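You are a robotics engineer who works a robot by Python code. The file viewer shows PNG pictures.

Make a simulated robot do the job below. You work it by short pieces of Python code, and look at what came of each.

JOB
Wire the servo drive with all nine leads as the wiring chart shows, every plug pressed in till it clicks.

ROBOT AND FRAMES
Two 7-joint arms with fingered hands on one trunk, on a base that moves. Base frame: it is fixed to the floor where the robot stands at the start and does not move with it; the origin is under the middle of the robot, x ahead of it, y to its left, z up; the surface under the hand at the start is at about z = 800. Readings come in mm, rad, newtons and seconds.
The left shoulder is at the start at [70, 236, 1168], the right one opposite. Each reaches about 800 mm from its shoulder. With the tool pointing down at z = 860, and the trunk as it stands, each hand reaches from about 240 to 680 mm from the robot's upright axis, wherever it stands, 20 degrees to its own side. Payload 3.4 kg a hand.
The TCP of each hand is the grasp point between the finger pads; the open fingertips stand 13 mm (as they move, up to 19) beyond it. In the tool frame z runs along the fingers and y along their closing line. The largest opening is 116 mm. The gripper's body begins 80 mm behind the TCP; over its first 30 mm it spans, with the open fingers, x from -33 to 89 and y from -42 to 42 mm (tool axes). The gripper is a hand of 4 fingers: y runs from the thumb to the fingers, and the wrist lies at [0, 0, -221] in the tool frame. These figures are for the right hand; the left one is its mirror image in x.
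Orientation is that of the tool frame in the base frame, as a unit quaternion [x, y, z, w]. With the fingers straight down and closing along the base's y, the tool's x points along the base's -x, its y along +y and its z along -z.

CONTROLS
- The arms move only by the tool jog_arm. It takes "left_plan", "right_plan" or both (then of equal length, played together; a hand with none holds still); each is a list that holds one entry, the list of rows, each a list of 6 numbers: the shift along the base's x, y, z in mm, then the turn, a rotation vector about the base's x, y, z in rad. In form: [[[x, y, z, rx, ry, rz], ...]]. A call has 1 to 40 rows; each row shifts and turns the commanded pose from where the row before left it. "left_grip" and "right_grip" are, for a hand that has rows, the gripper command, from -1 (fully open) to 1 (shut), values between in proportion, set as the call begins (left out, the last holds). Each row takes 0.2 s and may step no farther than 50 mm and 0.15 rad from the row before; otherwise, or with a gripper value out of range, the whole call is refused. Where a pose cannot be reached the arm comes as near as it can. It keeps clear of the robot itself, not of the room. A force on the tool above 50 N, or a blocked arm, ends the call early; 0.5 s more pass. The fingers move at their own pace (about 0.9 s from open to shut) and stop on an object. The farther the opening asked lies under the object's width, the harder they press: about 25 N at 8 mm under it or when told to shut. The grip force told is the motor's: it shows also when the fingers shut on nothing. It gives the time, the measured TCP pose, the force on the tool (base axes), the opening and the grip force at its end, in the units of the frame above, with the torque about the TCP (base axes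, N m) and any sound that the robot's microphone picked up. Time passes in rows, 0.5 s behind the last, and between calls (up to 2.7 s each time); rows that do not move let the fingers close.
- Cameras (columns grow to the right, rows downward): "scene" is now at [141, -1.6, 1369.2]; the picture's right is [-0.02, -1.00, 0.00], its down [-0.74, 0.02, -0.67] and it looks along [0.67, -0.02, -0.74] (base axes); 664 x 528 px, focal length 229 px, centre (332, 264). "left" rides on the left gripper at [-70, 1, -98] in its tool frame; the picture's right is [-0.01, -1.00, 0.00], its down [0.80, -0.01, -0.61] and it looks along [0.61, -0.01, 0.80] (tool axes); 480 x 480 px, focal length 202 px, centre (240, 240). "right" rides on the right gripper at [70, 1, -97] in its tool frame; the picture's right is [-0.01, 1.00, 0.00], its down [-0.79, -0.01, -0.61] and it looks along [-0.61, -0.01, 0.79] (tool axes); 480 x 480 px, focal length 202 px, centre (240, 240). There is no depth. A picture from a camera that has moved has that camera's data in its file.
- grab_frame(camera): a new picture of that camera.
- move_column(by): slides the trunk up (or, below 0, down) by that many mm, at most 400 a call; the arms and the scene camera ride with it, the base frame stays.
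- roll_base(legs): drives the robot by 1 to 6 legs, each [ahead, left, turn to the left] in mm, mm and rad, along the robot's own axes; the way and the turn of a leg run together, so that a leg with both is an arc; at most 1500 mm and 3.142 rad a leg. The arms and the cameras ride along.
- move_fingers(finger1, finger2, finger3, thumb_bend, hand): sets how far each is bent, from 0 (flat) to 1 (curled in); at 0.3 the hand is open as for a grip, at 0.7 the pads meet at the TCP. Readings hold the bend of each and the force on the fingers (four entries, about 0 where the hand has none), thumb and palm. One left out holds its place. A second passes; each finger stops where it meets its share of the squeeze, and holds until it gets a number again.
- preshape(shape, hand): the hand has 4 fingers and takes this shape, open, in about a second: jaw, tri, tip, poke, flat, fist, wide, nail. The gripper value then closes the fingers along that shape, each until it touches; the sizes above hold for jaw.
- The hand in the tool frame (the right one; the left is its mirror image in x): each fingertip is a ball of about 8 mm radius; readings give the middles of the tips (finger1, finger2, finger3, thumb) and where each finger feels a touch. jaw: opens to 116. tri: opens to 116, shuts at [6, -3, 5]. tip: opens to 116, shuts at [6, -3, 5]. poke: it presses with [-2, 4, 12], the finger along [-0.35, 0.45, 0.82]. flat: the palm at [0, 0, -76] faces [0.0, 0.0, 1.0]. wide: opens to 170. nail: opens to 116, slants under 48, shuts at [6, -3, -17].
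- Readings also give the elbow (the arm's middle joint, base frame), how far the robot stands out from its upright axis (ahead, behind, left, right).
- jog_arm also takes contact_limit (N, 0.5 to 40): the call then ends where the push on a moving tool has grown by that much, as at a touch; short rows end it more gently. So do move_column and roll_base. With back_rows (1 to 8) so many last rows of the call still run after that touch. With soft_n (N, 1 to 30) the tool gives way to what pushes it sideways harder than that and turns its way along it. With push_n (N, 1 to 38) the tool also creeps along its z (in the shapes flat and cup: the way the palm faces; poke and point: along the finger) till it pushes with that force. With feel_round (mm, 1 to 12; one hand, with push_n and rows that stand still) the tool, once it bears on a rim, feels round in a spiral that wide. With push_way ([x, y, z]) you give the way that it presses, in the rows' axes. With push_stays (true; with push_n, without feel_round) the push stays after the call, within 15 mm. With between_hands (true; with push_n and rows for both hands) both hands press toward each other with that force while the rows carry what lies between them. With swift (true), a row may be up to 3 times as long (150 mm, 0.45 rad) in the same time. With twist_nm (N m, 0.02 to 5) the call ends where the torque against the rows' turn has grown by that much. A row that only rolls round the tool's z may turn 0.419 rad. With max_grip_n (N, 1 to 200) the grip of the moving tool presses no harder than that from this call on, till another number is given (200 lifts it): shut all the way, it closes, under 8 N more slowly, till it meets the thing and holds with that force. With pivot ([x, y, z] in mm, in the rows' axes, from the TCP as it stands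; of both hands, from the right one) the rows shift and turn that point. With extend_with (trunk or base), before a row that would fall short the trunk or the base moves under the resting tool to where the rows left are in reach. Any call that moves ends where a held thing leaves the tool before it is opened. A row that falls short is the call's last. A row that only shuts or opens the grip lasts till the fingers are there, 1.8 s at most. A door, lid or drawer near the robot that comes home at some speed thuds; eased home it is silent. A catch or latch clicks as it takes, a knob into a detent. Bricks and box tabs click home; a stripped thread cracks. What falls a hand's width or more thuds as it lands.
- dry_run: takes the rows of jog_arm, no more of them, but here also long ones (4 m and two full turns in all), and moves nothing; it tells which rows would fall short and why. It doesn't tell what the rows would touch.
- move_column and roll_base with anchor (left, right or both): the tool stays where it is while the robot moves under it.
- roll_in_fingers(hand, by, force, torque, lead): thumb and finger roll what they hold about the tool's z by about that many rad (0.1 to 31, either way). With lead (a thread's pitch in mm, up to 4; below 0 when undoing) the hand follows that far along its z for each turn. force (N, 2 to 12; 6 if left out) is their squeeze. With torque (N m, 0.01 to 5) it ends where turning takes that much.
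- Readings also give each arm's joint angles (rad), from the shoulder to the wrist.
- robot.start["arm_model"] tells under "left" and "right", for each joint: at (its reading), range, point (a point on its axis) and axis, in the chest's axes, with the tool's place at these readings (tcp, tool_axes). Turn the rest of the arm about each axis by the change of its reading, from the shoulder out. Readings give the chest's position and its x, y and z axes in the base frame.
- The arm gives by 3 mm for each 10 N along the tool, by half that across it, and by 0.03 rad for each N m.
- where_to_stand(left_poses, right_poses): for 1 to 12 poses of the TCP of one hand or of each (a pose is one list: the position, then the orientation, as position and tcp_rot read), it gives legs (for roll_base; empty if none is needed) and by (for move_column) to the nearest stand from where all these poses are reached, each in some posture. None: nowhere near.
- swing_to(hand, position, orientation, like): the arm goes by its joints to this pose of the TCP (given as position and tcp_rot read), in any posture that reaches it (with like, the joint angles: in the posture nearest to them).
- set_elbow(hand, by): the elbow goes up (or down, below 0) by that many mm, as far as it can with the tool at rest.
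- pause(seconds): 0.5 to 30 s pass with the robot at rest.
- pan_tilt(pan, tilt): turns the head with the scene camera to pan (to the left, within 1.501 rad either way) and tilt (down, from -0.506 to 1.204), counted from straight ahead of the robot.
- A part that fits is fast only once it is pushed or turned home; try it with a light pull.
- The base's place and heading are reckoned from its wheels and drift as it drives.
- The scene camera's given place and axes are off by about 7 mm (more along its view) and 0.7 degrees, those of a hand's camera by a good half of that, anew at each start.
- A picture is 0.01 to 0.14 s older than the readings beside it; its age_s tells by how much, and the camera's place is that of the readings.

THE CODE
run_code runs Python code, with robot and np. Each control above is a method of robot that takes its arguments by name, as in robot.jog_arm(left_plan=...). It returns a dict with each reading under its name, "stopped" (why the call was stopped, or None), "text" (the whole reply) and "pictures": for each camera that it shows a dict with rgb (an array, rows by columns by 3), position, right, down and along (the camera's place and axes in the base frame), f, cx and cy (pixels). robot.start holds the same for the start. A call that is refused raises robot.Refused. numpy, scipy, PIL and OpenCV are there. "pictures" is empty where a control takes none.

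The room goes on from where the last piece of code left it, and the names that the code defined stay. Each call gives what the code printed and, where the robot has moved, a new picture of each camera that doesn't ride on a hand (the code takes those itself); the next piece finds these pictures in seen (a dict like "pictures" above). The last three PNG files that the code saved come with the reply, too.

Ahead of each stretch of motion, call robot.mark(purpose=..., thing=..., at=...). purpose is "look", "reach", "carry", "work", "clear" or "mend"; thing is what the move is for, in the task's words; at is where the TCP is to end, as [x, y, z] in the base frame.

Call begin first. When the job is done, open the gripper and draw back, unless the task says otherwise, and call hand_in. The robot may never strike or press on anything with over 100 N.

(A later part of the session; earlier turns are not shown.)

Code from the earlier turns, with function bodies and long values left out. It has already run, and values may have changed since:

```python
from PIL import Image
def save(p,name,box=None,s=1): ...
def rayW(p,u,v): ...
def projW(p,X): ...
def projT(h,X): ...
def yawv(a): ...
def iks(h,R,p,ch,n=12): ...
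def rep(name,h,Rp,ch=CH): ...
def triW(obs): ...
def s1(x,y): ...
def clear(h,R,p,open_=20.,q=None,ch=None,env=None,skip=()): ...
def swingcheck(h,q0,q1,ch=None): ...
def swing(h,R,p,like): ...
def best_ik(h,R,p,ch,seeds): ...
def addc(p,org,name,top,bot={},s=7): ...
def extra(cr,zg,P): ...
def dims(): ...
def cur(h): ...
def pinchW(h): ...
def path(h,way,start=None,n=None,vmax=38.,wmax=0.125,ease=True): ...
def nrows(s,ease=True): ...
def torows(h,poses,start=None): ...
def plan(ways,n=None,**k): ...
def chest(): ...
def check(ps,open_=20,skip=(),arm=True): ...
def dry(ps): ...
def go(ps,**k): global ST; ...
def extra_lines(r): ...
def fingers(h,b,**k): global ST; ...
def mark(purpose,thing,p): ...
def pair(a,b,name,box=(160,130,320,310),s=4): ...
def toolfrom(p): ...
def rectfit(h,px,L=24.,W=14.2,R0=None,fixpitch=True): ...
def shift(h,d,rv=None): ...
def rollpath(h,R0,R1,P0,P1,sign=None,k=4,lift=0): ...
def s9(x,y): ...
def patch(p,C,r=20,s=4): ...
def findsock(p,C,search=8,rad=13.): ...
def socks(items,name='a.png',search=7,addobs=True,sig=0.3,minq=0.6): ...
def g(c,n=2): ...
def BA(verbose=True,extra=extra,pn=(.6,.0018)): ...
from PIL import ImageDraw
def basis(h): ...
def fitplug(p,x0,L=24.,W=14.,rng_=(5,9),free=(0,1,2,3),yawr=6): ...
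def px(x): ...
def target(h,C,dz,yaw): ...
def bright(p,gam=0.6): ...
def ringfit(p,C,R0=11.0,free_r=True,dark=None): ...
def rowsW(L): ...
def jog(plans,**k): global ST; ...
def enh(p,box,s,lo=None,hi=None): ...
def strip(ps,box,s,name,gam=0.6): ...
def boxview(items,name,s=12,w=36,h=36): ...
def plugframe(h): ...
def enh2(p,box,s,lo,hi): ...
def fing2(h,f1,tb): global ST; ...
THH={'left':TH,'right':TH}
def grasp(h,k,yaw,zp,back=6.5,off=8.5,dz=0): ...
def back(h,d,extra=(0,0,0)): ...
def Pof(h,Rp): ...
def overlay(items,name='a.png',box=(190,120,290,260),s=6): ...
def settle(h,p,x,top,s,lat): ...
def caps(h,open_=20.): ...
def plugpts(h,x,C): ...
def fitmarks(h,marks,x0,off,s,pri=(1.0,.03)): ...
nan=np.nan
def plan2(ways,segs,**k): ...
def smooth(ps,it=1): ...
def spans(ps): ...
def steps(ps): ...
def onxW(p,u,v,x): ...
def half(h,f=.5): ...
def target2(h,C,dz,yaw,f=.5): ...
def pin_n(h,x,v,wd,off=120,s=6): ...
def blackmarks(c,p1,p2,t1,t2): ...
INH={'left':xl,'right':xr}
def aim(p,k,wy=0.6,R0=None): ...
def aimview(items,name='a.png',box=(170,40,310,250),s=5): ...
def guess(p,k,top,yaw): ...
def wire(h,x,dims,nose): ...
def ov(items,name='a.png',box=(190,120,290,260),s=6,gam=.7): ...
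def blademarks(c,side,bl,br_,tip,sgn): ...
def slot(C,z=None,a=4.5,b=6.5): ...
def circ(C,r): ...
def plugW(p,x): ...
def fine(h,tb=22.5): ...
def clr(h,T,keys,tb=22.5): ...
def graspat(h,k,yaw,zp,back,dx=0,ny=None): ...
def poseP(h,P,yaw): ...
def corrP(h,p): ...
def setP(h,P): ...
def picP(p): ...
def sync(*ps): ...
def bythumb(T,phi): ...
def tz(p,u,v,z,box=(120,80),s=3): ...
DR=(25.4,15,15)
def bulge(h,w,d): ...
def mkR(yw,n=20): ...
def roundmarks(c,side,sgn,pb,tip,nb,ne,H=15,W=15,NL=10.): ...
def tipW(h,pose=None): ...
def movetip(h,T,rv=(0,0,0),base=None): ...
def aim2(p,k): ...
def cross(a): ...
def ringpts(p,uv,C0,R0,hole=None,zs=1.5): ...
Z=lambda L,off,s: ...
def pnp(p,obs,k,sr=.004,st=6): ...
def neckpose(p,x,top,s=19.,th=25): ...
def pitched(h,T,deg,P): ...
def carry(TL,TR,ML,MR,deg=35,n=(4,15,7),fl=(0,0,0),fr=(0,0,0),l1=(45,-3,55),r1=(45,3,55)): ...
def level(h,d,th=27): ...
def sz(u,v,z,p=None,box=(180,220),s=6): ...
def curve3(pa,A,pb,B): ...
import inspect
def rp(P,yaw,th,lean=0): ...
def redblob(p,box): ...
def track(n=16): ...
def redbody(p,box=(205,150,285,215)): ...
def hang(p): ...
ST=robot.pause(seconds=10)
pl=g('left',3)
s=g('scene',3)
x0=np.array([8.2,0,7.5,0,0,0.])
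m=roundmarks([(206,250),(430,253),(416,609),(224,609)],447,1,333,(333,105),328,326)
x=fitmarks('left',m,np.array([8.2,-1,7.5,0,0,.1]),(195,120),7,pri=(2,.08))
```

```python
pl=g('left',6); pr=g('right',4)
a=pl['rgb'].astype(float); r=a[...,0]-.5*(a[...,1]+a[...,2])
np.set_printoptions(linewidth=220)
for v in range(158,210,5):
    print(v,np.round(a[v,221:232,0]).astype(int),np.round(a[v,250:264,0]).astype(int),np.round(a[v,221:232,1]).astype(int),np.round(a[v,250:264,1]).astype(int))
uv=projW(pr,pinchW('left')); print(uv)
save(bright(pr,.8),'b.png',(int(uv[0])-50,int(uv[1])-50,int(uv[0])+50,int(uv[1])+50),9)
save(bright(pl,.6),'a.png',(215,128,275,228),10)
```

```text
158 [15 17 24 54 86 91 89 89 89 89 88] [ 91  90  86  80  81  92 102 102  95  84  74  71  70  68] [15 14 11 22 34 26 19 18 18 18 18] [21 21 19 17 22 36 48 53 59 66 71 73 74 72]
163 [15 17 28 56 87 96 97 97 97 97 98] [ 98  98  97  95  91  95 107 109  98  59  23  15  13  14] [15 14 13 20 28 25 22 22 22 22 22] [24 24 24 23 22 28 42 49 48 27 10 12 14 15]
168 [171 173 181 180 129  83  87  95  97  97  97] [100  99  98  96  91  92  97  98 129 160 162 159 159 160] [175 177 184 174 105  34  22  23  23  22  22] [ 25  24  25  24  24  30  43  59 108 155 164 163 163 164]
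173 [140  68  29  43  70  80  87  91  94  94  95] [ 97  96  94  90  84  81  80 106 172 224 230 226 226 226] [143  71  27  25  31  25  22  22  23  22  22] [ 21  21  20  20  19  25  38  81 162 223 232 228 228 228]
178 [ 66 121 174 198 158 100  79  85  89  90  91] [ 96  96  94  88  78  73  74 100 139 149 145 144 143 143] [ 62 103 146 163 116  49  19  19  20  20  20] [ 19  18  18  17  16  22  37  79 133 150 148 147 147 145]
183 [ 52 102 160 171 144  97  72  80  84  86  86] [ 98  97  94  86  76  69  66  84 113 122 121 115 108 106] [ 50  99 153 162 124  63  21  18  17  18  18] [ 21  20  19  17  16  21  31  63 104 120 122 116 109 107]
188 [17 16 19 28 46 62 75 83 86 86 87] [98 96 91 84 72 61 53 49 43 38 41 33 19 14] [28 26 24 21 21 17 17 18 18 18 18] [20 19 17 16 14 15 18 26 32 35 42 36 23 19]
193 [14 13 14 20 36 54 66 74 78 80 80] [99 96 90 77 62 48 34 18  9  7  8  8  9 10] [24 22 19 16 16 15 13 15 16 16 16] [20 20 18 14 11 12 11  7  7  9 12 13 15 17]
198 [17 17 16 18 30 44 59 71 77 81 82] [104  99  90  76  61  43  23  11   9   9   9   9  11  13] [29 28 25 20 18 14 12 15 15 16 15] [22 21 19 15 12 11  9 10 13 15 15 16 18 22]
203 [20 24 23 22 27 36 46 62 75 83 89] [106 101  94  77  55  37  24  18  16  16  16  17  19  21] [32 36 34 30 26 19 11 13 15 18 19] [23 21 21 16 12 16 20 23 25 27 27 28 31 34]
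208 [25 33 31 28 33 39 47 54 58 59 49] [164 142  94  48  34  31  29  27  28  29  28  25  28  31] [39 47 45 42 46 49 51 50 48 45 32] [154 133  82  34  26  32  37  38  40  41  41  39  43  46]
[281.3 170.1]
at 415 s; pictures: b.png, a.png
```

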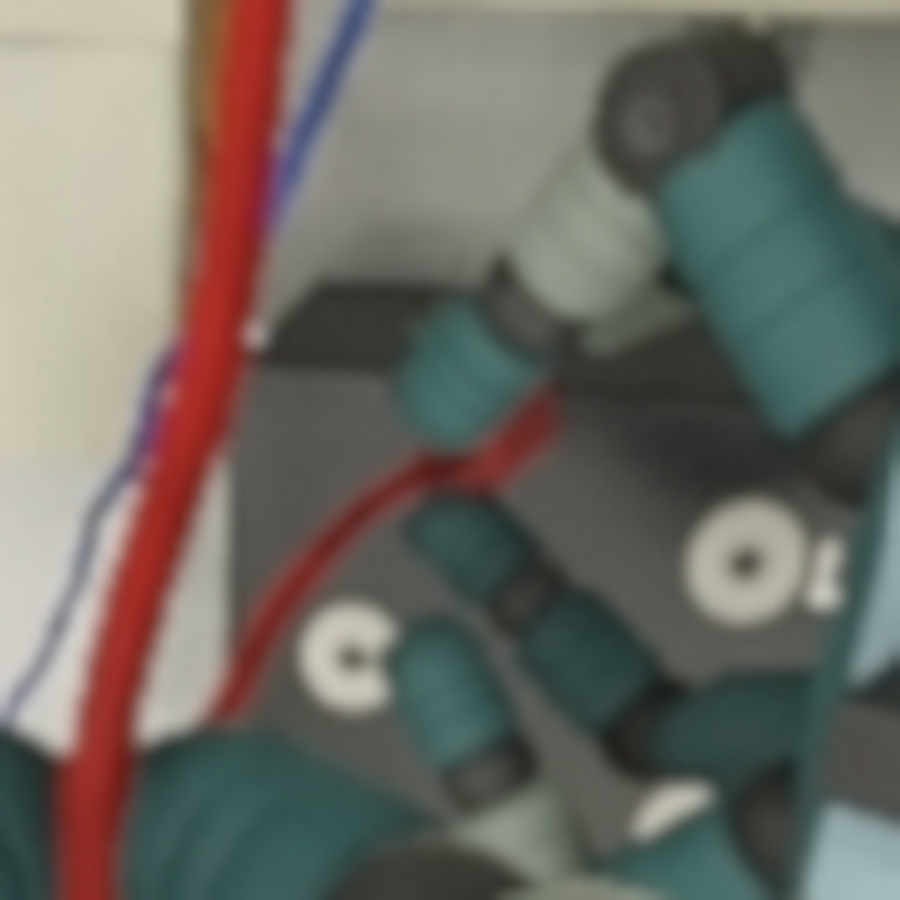

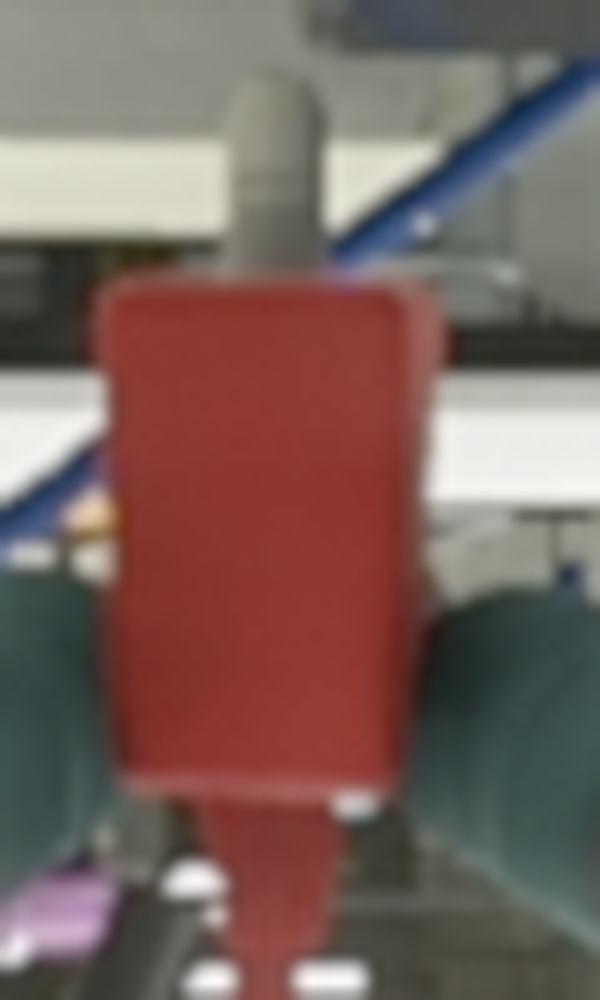

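```python
x=fitmarks('left',m,np.array([8.2,-1,7.5,0,-.19,.1]),(195,120),7,pri=(2,.03)); INH['left']=x
print(tipW('left'))
R,p=cur('left'); TL=movetip('left',[639.5,-22.8,875.5],rv=(0,2,0))
print(Pof('left',TL), clr('left',TL,['pH','drive','pPANEL'],tb=13))
TR=rp([634,-94,1101],-90,0,20)
mid=movetip('left',[630,-45,885],rv=(0,1,0))
ps={'left':path('left',[mid,TL],n=5),'right':path('right',[TR],n=5)}
check(ps,15)
for a,b in zip(ps['left'],ps['right']): print(np.linalg.norm(Pof('left',a)-Pof('right',b)-[0,0,8]).round(), np.linalg.norm(Pof('right',b)+[0,0,8]-[625,-357,905]).round())
```

```text
left [s 8.6 lat -2.4 top 7.9 yaw 0.2 pitch -9.9] roll 10.0 res 1.4800000000000002
[607.7 -85.7 886.5]
[645.  -21.6 907.5] [(19.5, 'pH', 'fing'), (29.4, 'drive', 'tip'), (103.7, 'pPANEL', 'prox')]
left 5 rows; clearance (18.2, 'pH', 'fing', 4) margin 0.39 err 0.0 [0.88, 0.58, -1.61, 1.95, -0.25, -1.43, 0.1]
right 5 rows; clearance (73.9, 'head', 'fing', 4) margin 0.39 err 0.0 [1.84, 0.22, -1.67, 1.61, 1.49, -1.46, -1.75]
227.0 330.0
221.0 330.0
215.0 331.0
213.0 332.0
214.0 333.0
at 415 s; pictures: none, as the robot has not moved
```

```python
TR=rp([634,-96,1104],-90,0,20)
ps={'left':path('left',[mid,TL],n=6),'right':path('right',[TR],n=6)}
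mark('carry','red plug to drive port J',TL[1])
go(ps)
pl=g('left',1); pl=g('left',4); pr=g('right',3)
print(ST['left_finger forces'],picP(pl))
save(bright(pl,.7),'a.png',(190,70,410,240),5)
uv=projW(pr,pinchW('left')); print(uv)
save(bright(pr,.8),'b.png',(int(uv[0])-50,int(uv[1])-50,int(uv[0])+50,int(uv[1])+50),8)
```

```text
left pinch [644.9 -20.6 907.5] err [-0.2  1.  -0.1] [ 0.1 -0.1 -0.2] F [-0.1  0.8 -0.3] q [1.1, 0.55, -1.85, 1.96, -0.14, -1.47, 0.27]
right pinch [ 635.4  -94.7 1104.4] err [1.4 1.3 0.4] [-0.   0.  -0.1] F [-0.1 -1.8 -0.9] q [1.64, 0.22, -1.43, 1.62, 1.3, -1.66, -1.77]
[8.3, 0.0, 0.0, 0.0, 8.2, 0.0] [645.1 -21.6 907.4]
[277.6 193.9]
at 417 s; pictures: scene, a.png, b.png
```

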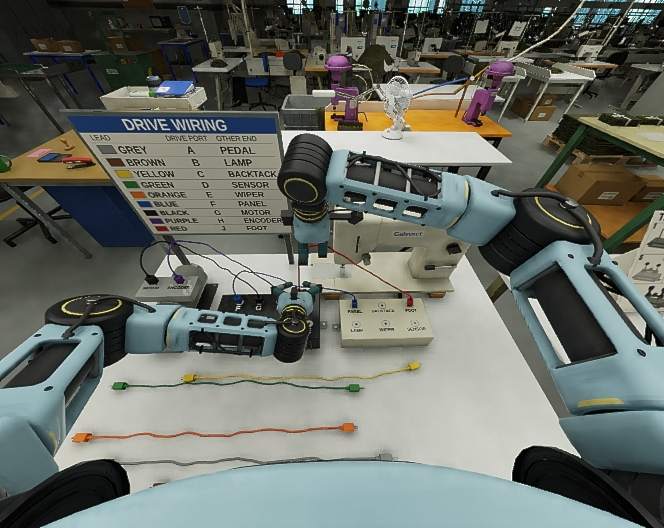

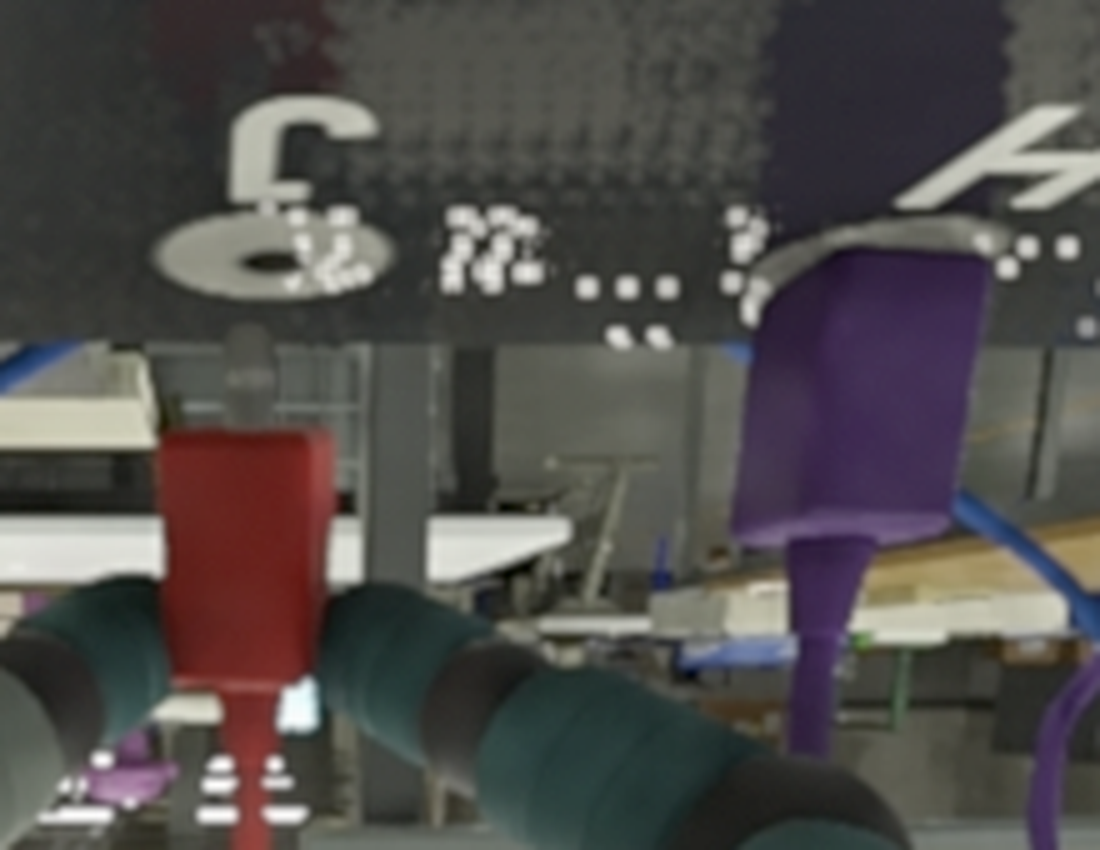

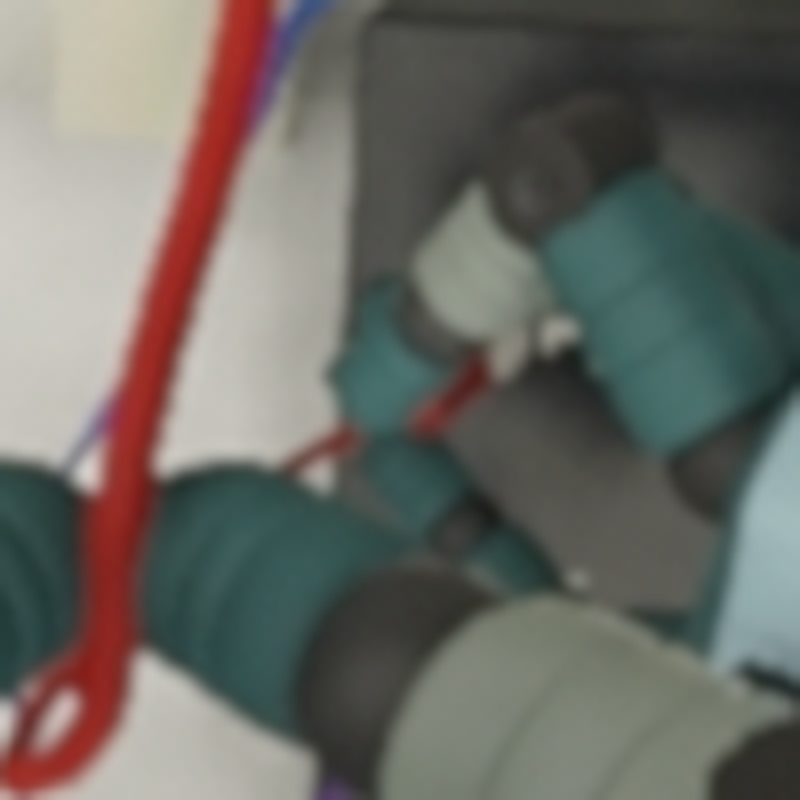

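```python
sync(pl)
o,dl=rayW(pl,190+153/5,70+258/5); _,dr=rayW(pl,190+398/5,70+255/5); _,dc=rayW(pl,190+273/5,70+261/5)
for z in (869.3,870.5): 
    a=o+dl*(z-o[2])/dl[2]; b=o+dr*(z-o[2])/dr[2]; c=o+dc*(z-o[2])/dc[2]; print(z,c,np.linalg.norm(a-b))
m=roundmarks([(158,430),(318,431),(308,686),(172,686)],332,1,250,(248,322),247,248)
x=fitmarks('left',m,INH['left'],(190,70),5,pri=(2,.05)); 
print(tipW('left',toolfrom(pl))); INH['left']=x; print(tipW('left',toolfrom(pl)), o)
```

```text
869.3 [640.5 -21.8 869.3] 24.323720192594877
870.5 [637.2 -22.  870.5] 23.590756622343473
left [s 8.5 lat -3.8 top 8.4 yaw 0.1 pitch -10.8] roll 10.2 res 1.4000000000000001
[639.7 -22.7 875.3]
[638.9 -24.1 875.4] [530.2 -28.9 909.1]
at 417 s; pictures: none, as the robot has not moved
```

```python
try: r=aim2(pl,'J')
except Exception as e: print(e)
a=pl['rgb'].astype(float).mean(2)
for v in (120,121,122): print(v,a[v,216:228].round().astype(int),a[v,264:275].round().astype(int))
for u in (232,236,240): print(u,a[108:134,u].round().astype(int))
pr=g('right',8)
box=(265,170,305,210); S=22
im=Image.fromarray(bright(pr,.8)['rgb']).crop(box).resize((40*S,40*S),Image.BICUBIC); d=ImageDraw.Draw(im)
Rt,t=toolfrom(pl)
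def W3(C): return plugpts('left',INH['left'],C)@Rt.T+t
for seg in ([(22.7,0,-7.5),(-22.7,0,-7.5)],[(12.7,a_,b_) for a_,b_ in ((7.5,0),(7.5,-15),(-7.5,-15),(-7.5,0),(7.5,0))],[(-12.7,a_,b_) for a_,b_ in ((7.5,0),(7.5,-15),(-7.5,-15),(-7.5,0),(7.5,0))]):
    d.line([tuple(v) for v in (projW(pr,W3(seg))-box[:2])*S],fill=(255,255,0))
an=np.linspace(0,6.29,40); C0=np.array([637.2,-22,870.5])
for rr in (10.95,2.7): d.line([tuple(v) for v in (projW(pr,C0+rr*np.stack([np.cos(an),np.sin(an),0*an],1))-box[:2])*S],fill=(0,255,0))
for tp in ST['left_fingertips']:
    c=(projW(pr,Rt@np.array(tp)+t)-box[:2])*S; d.ellipse([c[0]-100,c[1]-100,c[0]+100,c[1]+100],outline=(0,255,255))
im.save('b.png')
```

```text
left J ring [640.  -21.6 869.3] r 11.37 by size [636.  -21.9 870.8] map [637.2 -20.3 869.3] 
   tip [638.9 -24.1 875.4] lean [-12.5  -0.2] pinch [645.1 -21.6 907.4] cam [530.2 -28.9 909.1]
120 [ 24  22  21  26  42  64  90 110 113 111 111 111] [129 125 117  90  59  37  27  26  25  24  25]
121 [ 23  22  22  29  42  66  91 108 110 110 109 110] [119 119 112  84  55  36  25  24  24  23  24]
122 [ 25  22  21  26  39  59  83 105 110 109 108 108] [114 112  99  68  48  32  23  22  23  24  24]
232 [ 19  18  18  17  26  64 103 120 120 115 113 112 111 110 109 112 114 116 122 118  78  33  24  26  27  27]
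236 [102  86  47  18  40  81 114 117 112 110 107 108 107 100  93  99 108 111 113 118 108  63  25  26  27  26]
240 [151 129  73  36  72 113 118 114 112 111 111 106  73  30   7  25  64  99 109 114 111  73  32  24  25  25]
at 417 s; pictures: b.png
```

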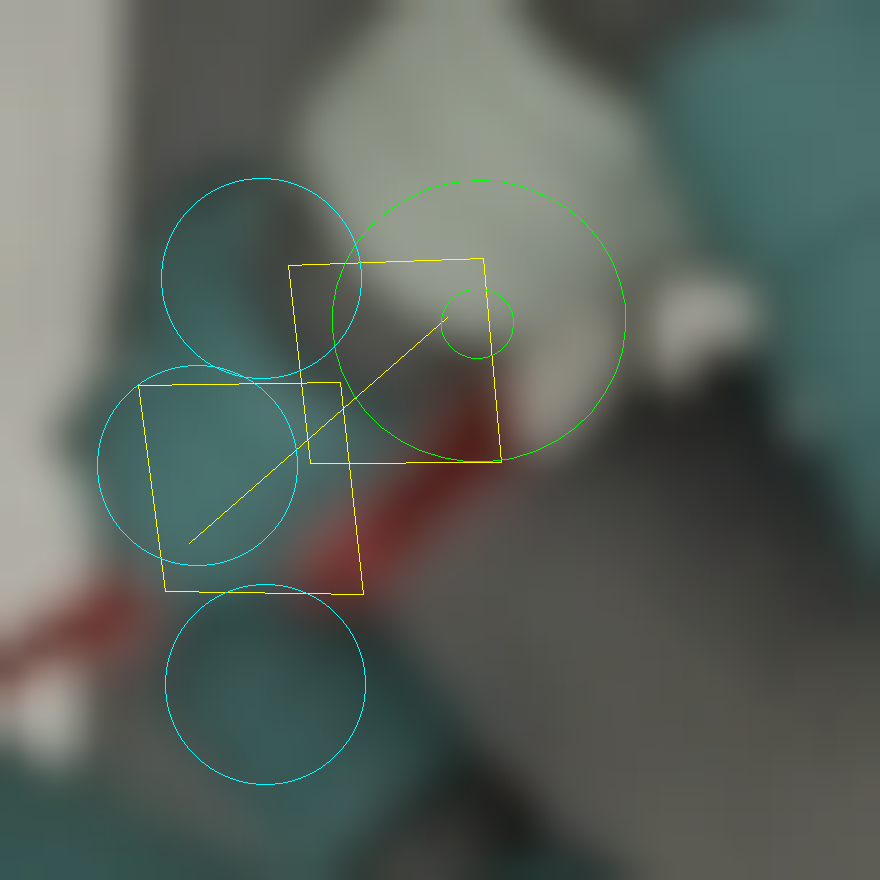

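```python
mark('work','red plug into drive port J',cur('left')[1]+[-6,2,-8])
jog({'left':[[-2.5,2.2,-1.5,0,0,0],[0,0,-1.5,0,0,0],[0,0,-2,0,0,0],[0,0,-2,0,0,0],[0,0,-2,0,0,0]]},contact_limit=2.5)
pl=g('left',1); pl=g('left',4); print(picP(pl),tipW('left',toolfrom(pl)))
save(bright(pl,.7),'a.png',(200,100,290,230),7)
```

```text
left pinch [643.  -18.7 901.1] F [0.5 0.3 0.6] mean [0. 0. 0.] M [0.0, 0.03, 0.04] fing 8.3 8.3
  > stopped in row 5 (left hand): the force on the tool changed by as much as was asked; the commanded pose now lies on the row's line, as far along as the tool got
[643.6 -19.2 899.5] [637.4 -21.8 867.5]
at 419 s; pictures: scene, a.png
```

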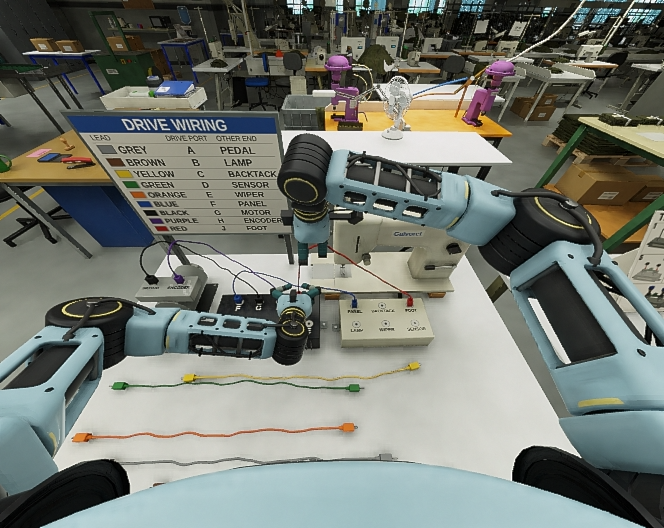

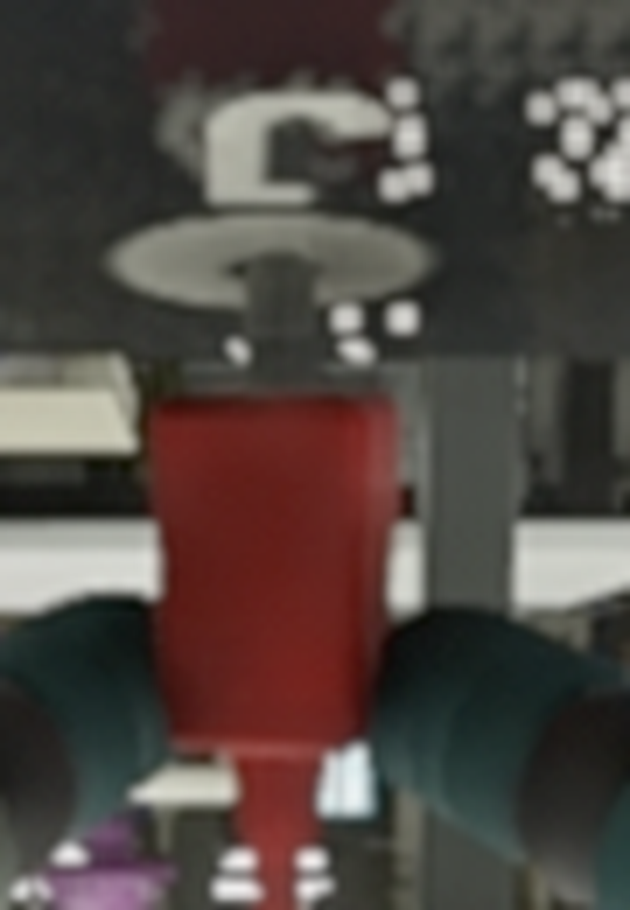

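```python
sync(pl)
jog({'left':[[-1.5,-0.4,0,0,0,0],[-1.7,-0.4,0,0,0,0],[-1.7,0,0,0,0,0],[-1.6,0,0,0,0,0],[0]*6,[0]*6,[0]*6,[0]*6]},push_n=3.5,push_way=[0,0,-1])
pl=g('left',1); pl=g('left',4); pr=g('right',4); print(picP(pl),tipW('left',toolfrom(pl)))
save(bright(pl,.7),'a.png',(200,100,290,230),7)
save(bright(pr,.8),'b.png',(220,150,320,250),8)
```

```text
left pinch [636.3 -20.1 900.4] F [ 1.1 -0.9  3.4] mean [ 1.4 -0.7  3.7] M [-0.03, -0.07, 0.0] fing 8.7 8.1
[637.9 -19.5 900.8] [631.8 -22.1 868.8]
at 421 s; pictures: scene, a.png, b.png
```

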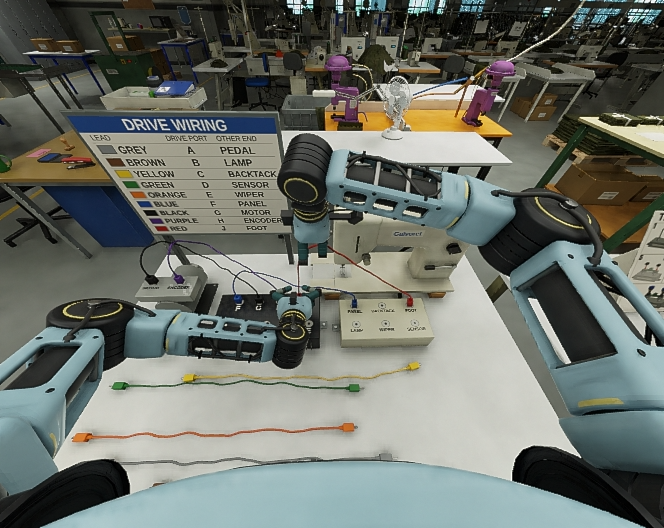

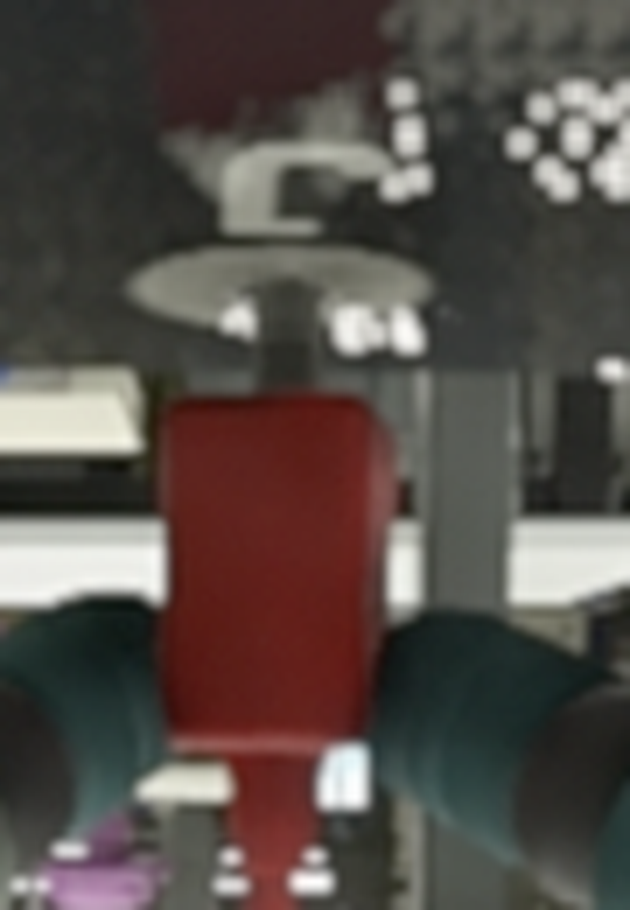

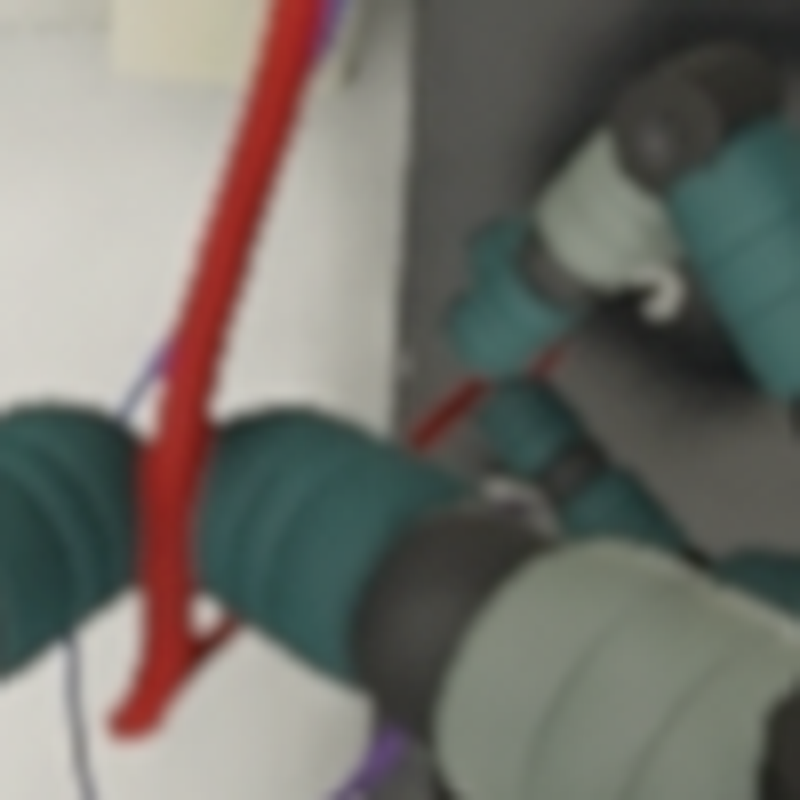

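```python
pl=g('left',8)
save(bright(pl,.55),'a.png',(212,128,272,222),11)
m=roundmarks([(162,396),(380,394),(362,752),(170,752)],396,1,287,(287,nan),277,275)
x=fitmarks('left',m,INH['left'],(200,100),7,pri=(1,.2))
Rt,t=toolfrom(pl); X=plugpts('left',x,[(12.7,0,-7.5),(22.7,0,-7.5),(-12.7,0,-7.5)])@Rt.T+t; print(X)
r=aim2(pl,'J')
```

```text
left [s 8.4 lat -3.5 top 8.2 yaw 1.0 pitch -10.4] roll 9.6 res 1.1199999999999999
[[634.1 -21.6 878.7]
 [632.  -21.5 868.9]
 [639.4 -21.9 903.5]]
left J ring [643.1 -21.5 869.3] r 11.83 by size [634.2 -21.9 871.8] map [637.2 -20.3 869.3] 
   tip [631.8 -22.1 868.8] lean [-12.2  -0.2] pinch [637.9 -19.5 900.8] cam [523.  -26.8 902. ]
at 421 s; pictures: a.png
```

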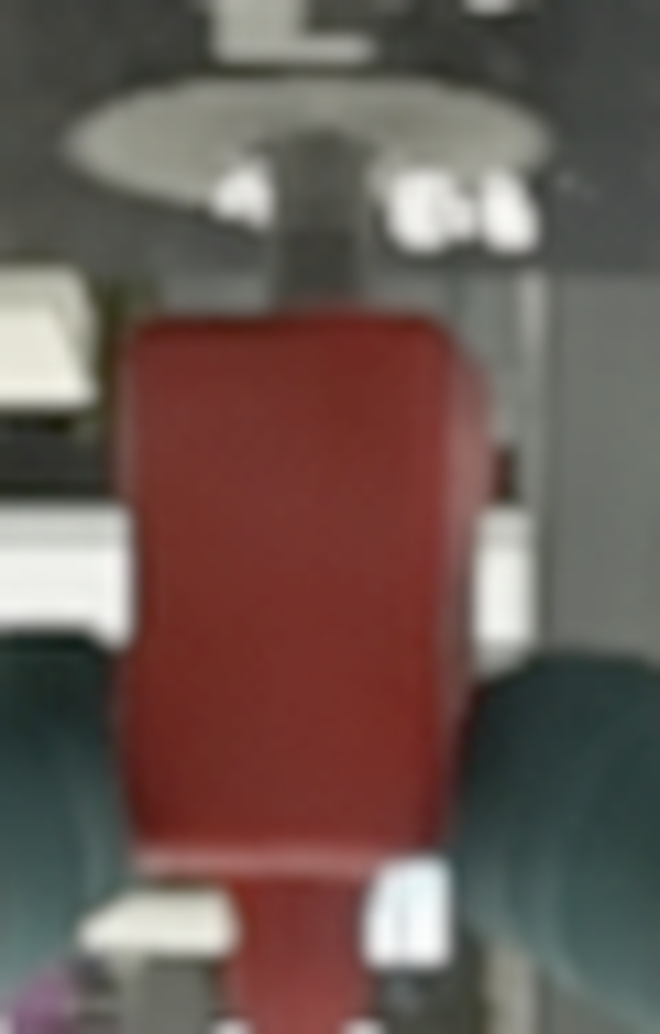

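```python
sync(pl)
jog({'left':[[0.7,-0.5,0,0,0,0],[0.5,-0.3,0,0,0,0],[0]*6,[0]*6,[0]*6,[0]*6,[0]*6]},push_n=5.5,push_way=[0,0,-1])
pl=g('left',1); pl=g('left',6); print(picP(pl))
save(bright(pl,.55),'a.png',(212,128,272,222),11)
```

```text
left pinch [637.5 -20.3 898.3] F [0.9 0.6 3.1] mean [ 1.3 -0.1  3.3] M [0.0, -0.02, -0.01] fing 8.5 8.1
[638.3 -20.1 899.3]
at 422 s; pictures: scene, a.png
```

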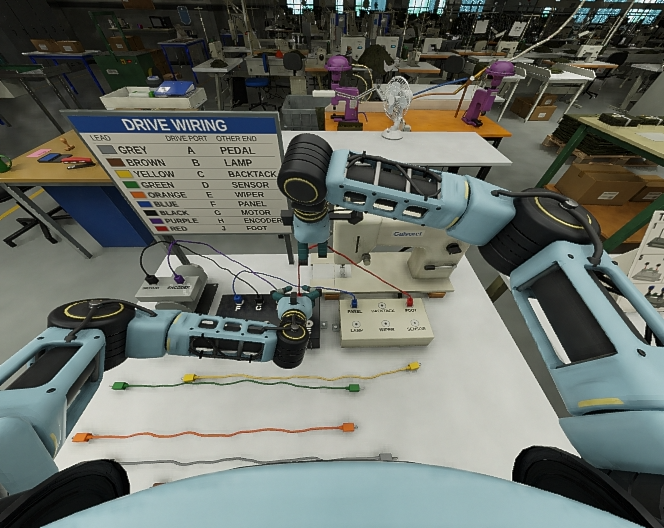

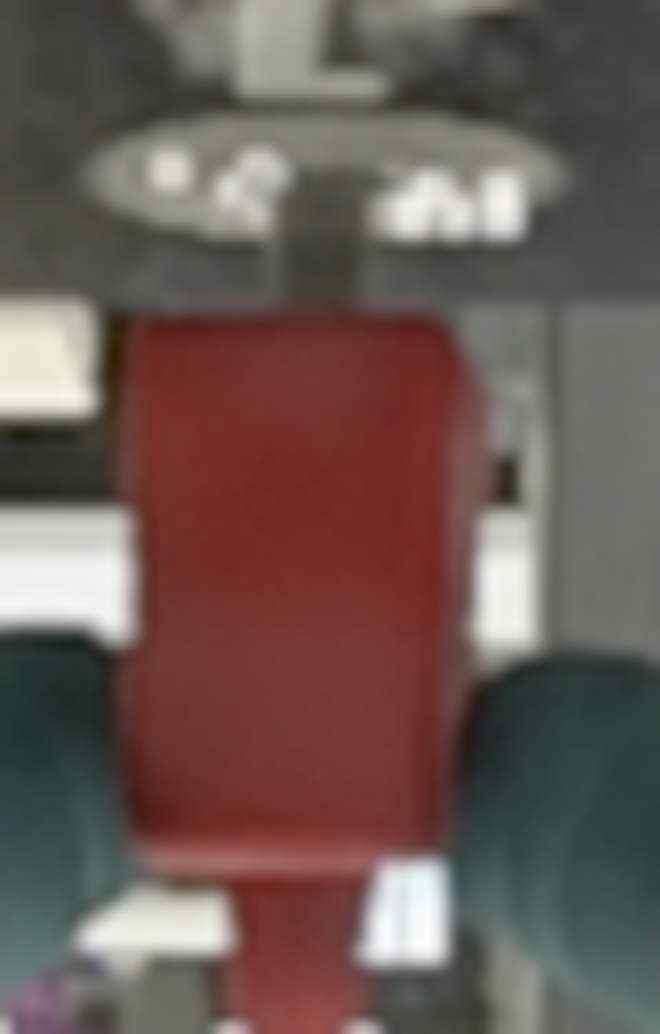

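```python
jog({'left':[[0.6,0,0,0,0,0]]+[[0]*6]*8},push_n=6.5,push_way=[0,0,-1])
pl=g('left',1); pl=g('left',6); print(picP(pl)); s=g('scene',4); pr=g('right',3)
save(bright(pl,.55),'a.png',(212,128,272,222),11)
save(s,'b.png',(270,225,350,315),10)
save(bright(pl,.7),'c.png',(150,120,330,360),4)
```

```text
left pinch [637.3 -20.2 896.9] F [1.5 1.3 5.1] mean [ 0.8 -0.2  5.2] M [-0.02, -0.04, 0.0] fing 8.5 8.7
[638.8 -21.3 896.6]
at 424 s; pictures: scene, a.png, b.png, c.png
```

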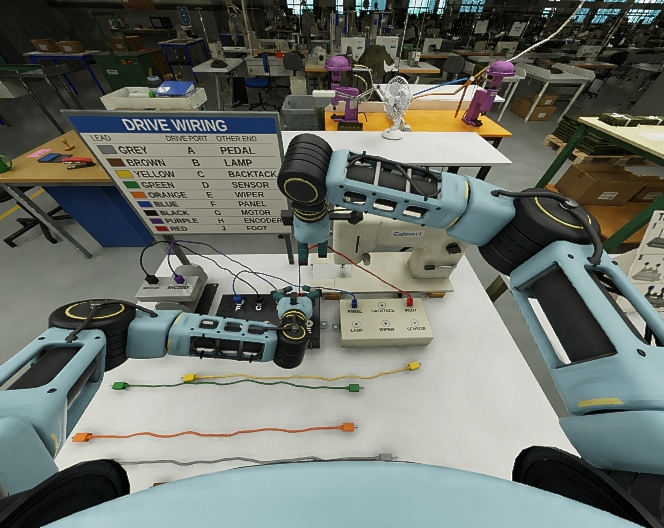

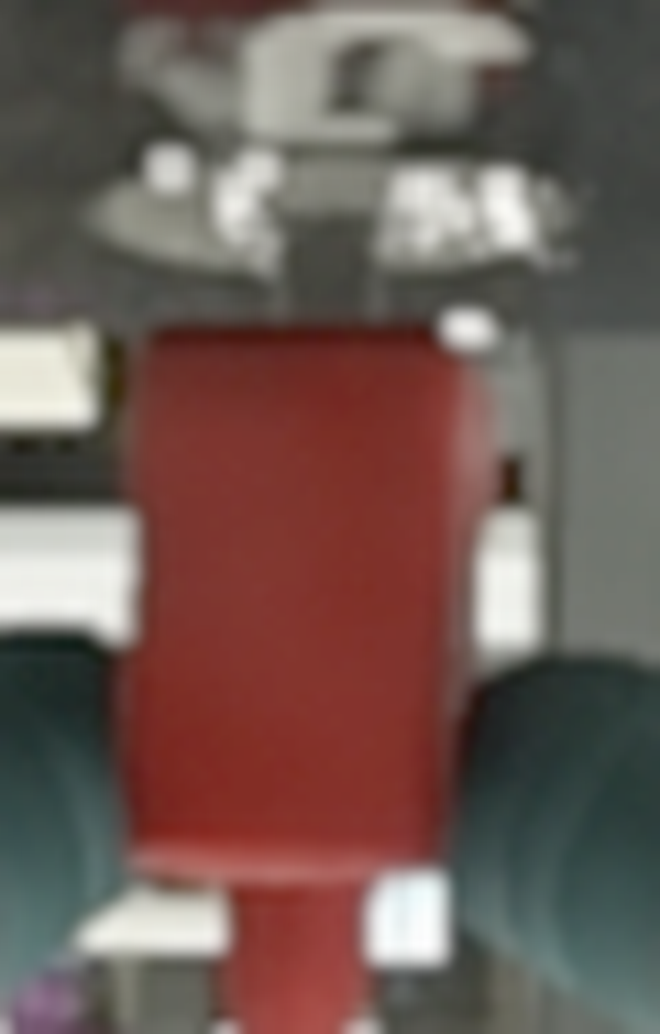

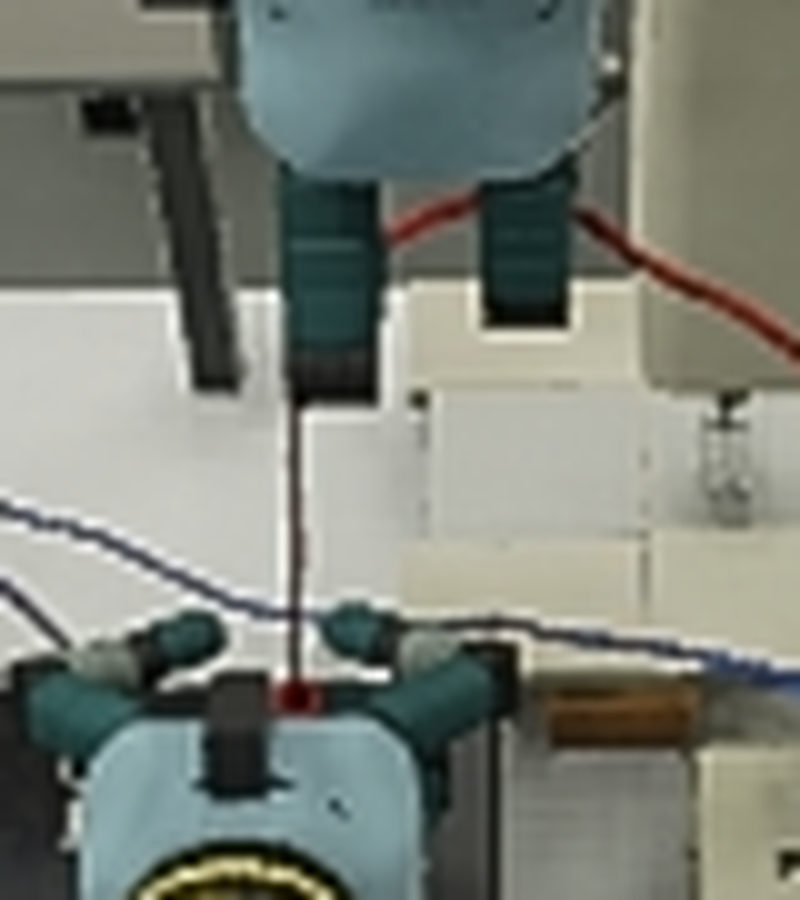

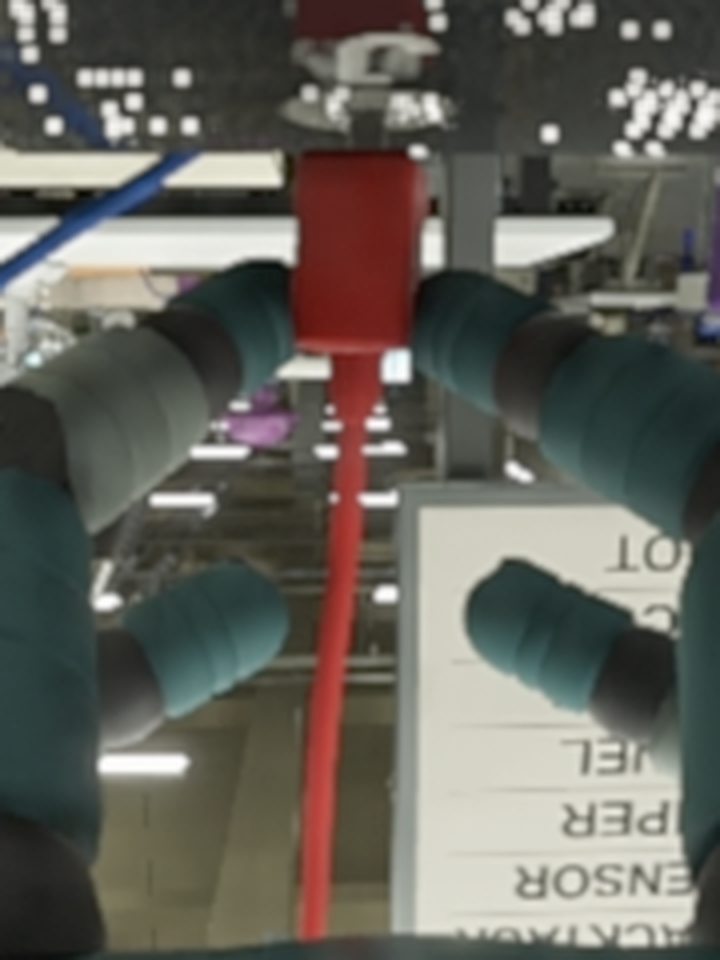

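```python
sync(pl)
jog({'left':[[0,0,1.2,0,0,0]]})
fingers('left',0.615)
pl=g('left',1); pl=g('left',4); print(picP(pl))
save(bright(pl,.6),'a.png',(190,120,300,300),5.5)
```

```text
left pinch [637.4 -20.2 897.1] F [ 0.5 -0.   3.8] mean [0. 0. 0.] M [-0.01, -0.03, 0.03] fing 8.7 8.4
left bend [0.6, 0.66, 0.66, 0.6] forces [0.0, 0.1, 0.1, 0.0, 0.0, 0.0] tips [-18.4, 22.2, 6.6] [-18.0, -22.2, 4.8] open 28.6 grip 0.1
[637.5 -21.1 896.4]
at 426 s; pictures: scene, a.png
```

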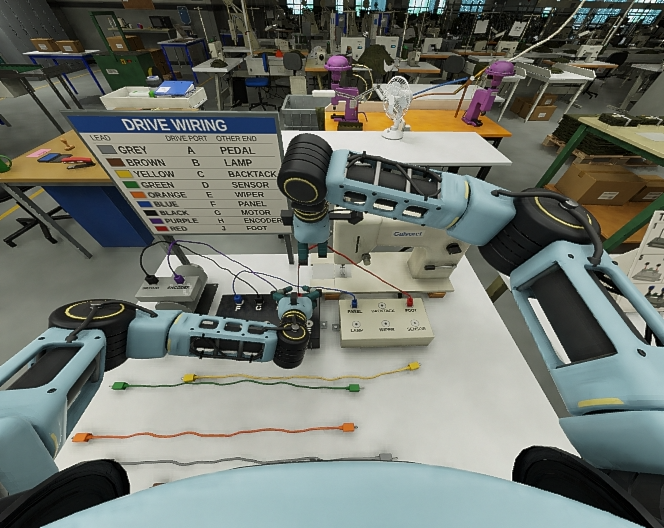

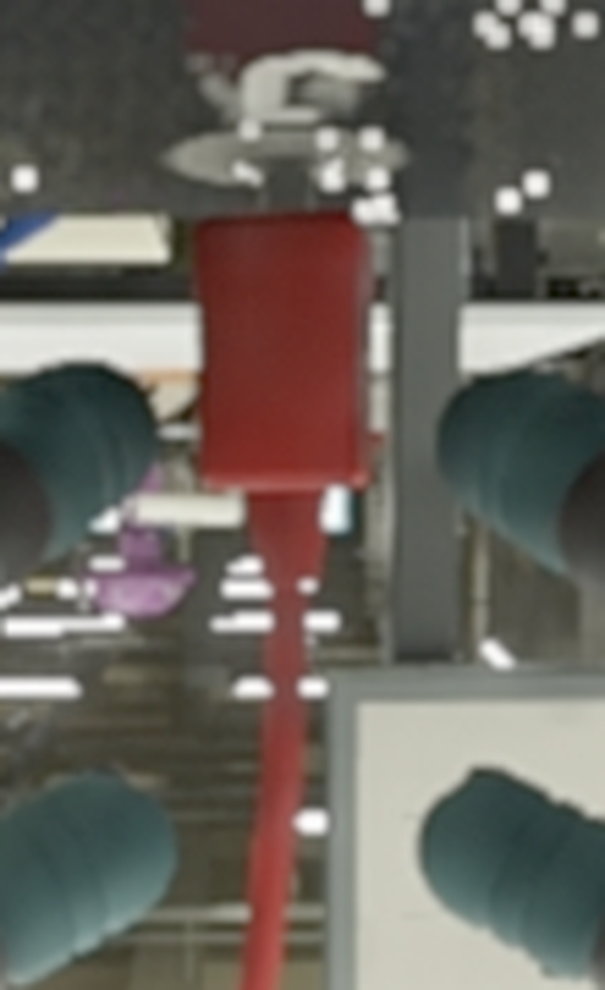

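```python
sync(pl)
T=level('left',[-2,-1.1,18],th=27)
go({'left':path('left',[T],n=3)})
pl=g('left',1); pl=g('left',4); pr=g('right',6); print(picP(pl))
save(bright(pl,.6),'a.png',(190,90,300,270),5.5)
box=(255,170,305,220); S=18
im=Image.fromarray(bright(pr,.8)['rgb']).crop(box).resize((50*S,50*S),Image.BICUBIC); d=ImageDraw.Draw(im)
Rt,t=toolfrom(pl); P=picP(pl)
d.line([tuple(v) for v in (projW(pr,np.array([[P[0],P[1],z] for z in (870,903,915,960,990)]))-box[:2])*S],fill=(255,255,0))
for z in (870,903,915,960): c=(projW(pr,[P[0],P[1],z])-box[:2])*S; d.ellipse([c[0]-5,c[1]-5,c[0]+5,c[1]+5],outline=(255,255,0))
for tp in ST['left_fingertips']:
    c=(projW(pr,Rt@np.array(tp)+t)-box[:2])*S; d.ellipse([c[0]-85,c[1]-85,c[0]+85,c[1]+85],outline=(0,255,255))
im.save('b.png')
```

```text
left pinch [635.5 -22.1 913.2] err [-0.4  0.  -1.3] [-0.3 -0.1 -0.1] F [ 0.4  0.4 -0.2] q [1.09, 0.56, -1.83, 2.0, -0.14, -1.49, 0.26]
[636.7 -23.  914.8]
at 427 s; pictures: scene, a.png, b.png
```

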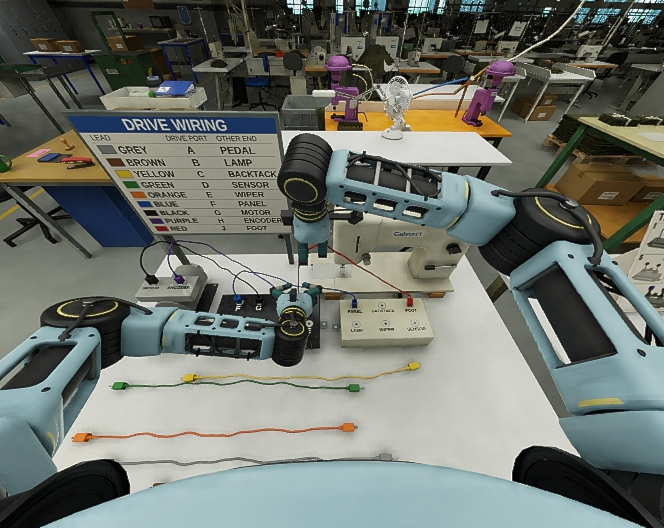

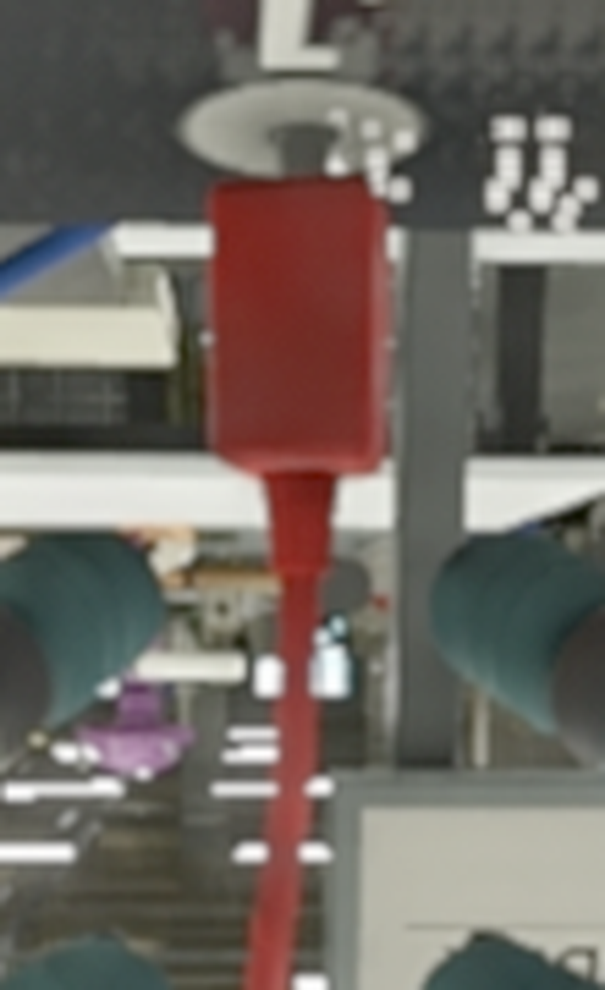

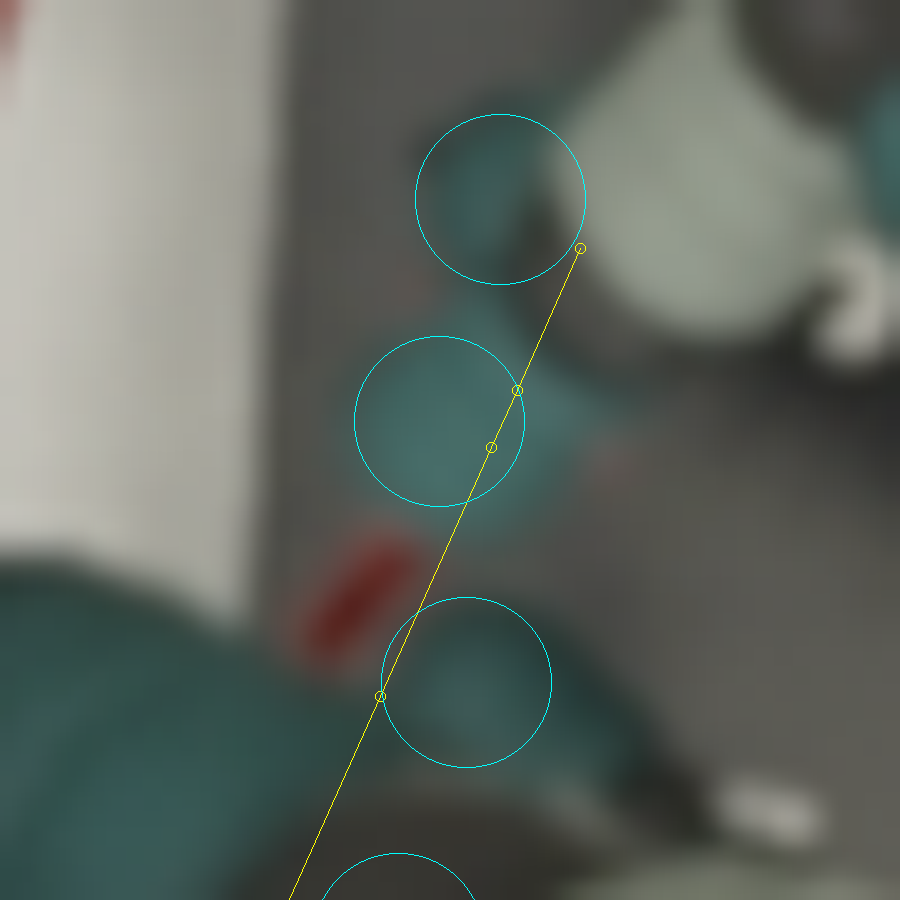

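```python
sync(pl)
fingers('left',0.688)
mark('work','press red plug home in J',cur('left')[1]+[0,0,-14])
jog({'left':[[0,0,-3,0,0,0]]*2+[[0,0,-2,0,0,0]]*6},contact_limit=24)
pl=g('left',1); pl=g('left',3); print(picP(pl))
save(bright(pl,.6),'a.png',(190,90,300,270),5)
```

```text
left bend [0.68, 0.66, 0.66, 0.68] forces [0.0, 0.0, 0.0, 0.0, 0.1, 0.0] tips [-18.3, 11.2, 5.8] [-18.2, -11.0, 5.2] open 7.7 grip 0.1
left pinch [635.6 -23.1 899.8] F [ 0.2  0.8 11.1] mean [0. 0. 0.] M [0.08, 0.02, -0.02] fing 4.3 7.8
  > heard: snap
[636.4 -22.4 901.2]
at 429 s; pictures: scene, a.png
```

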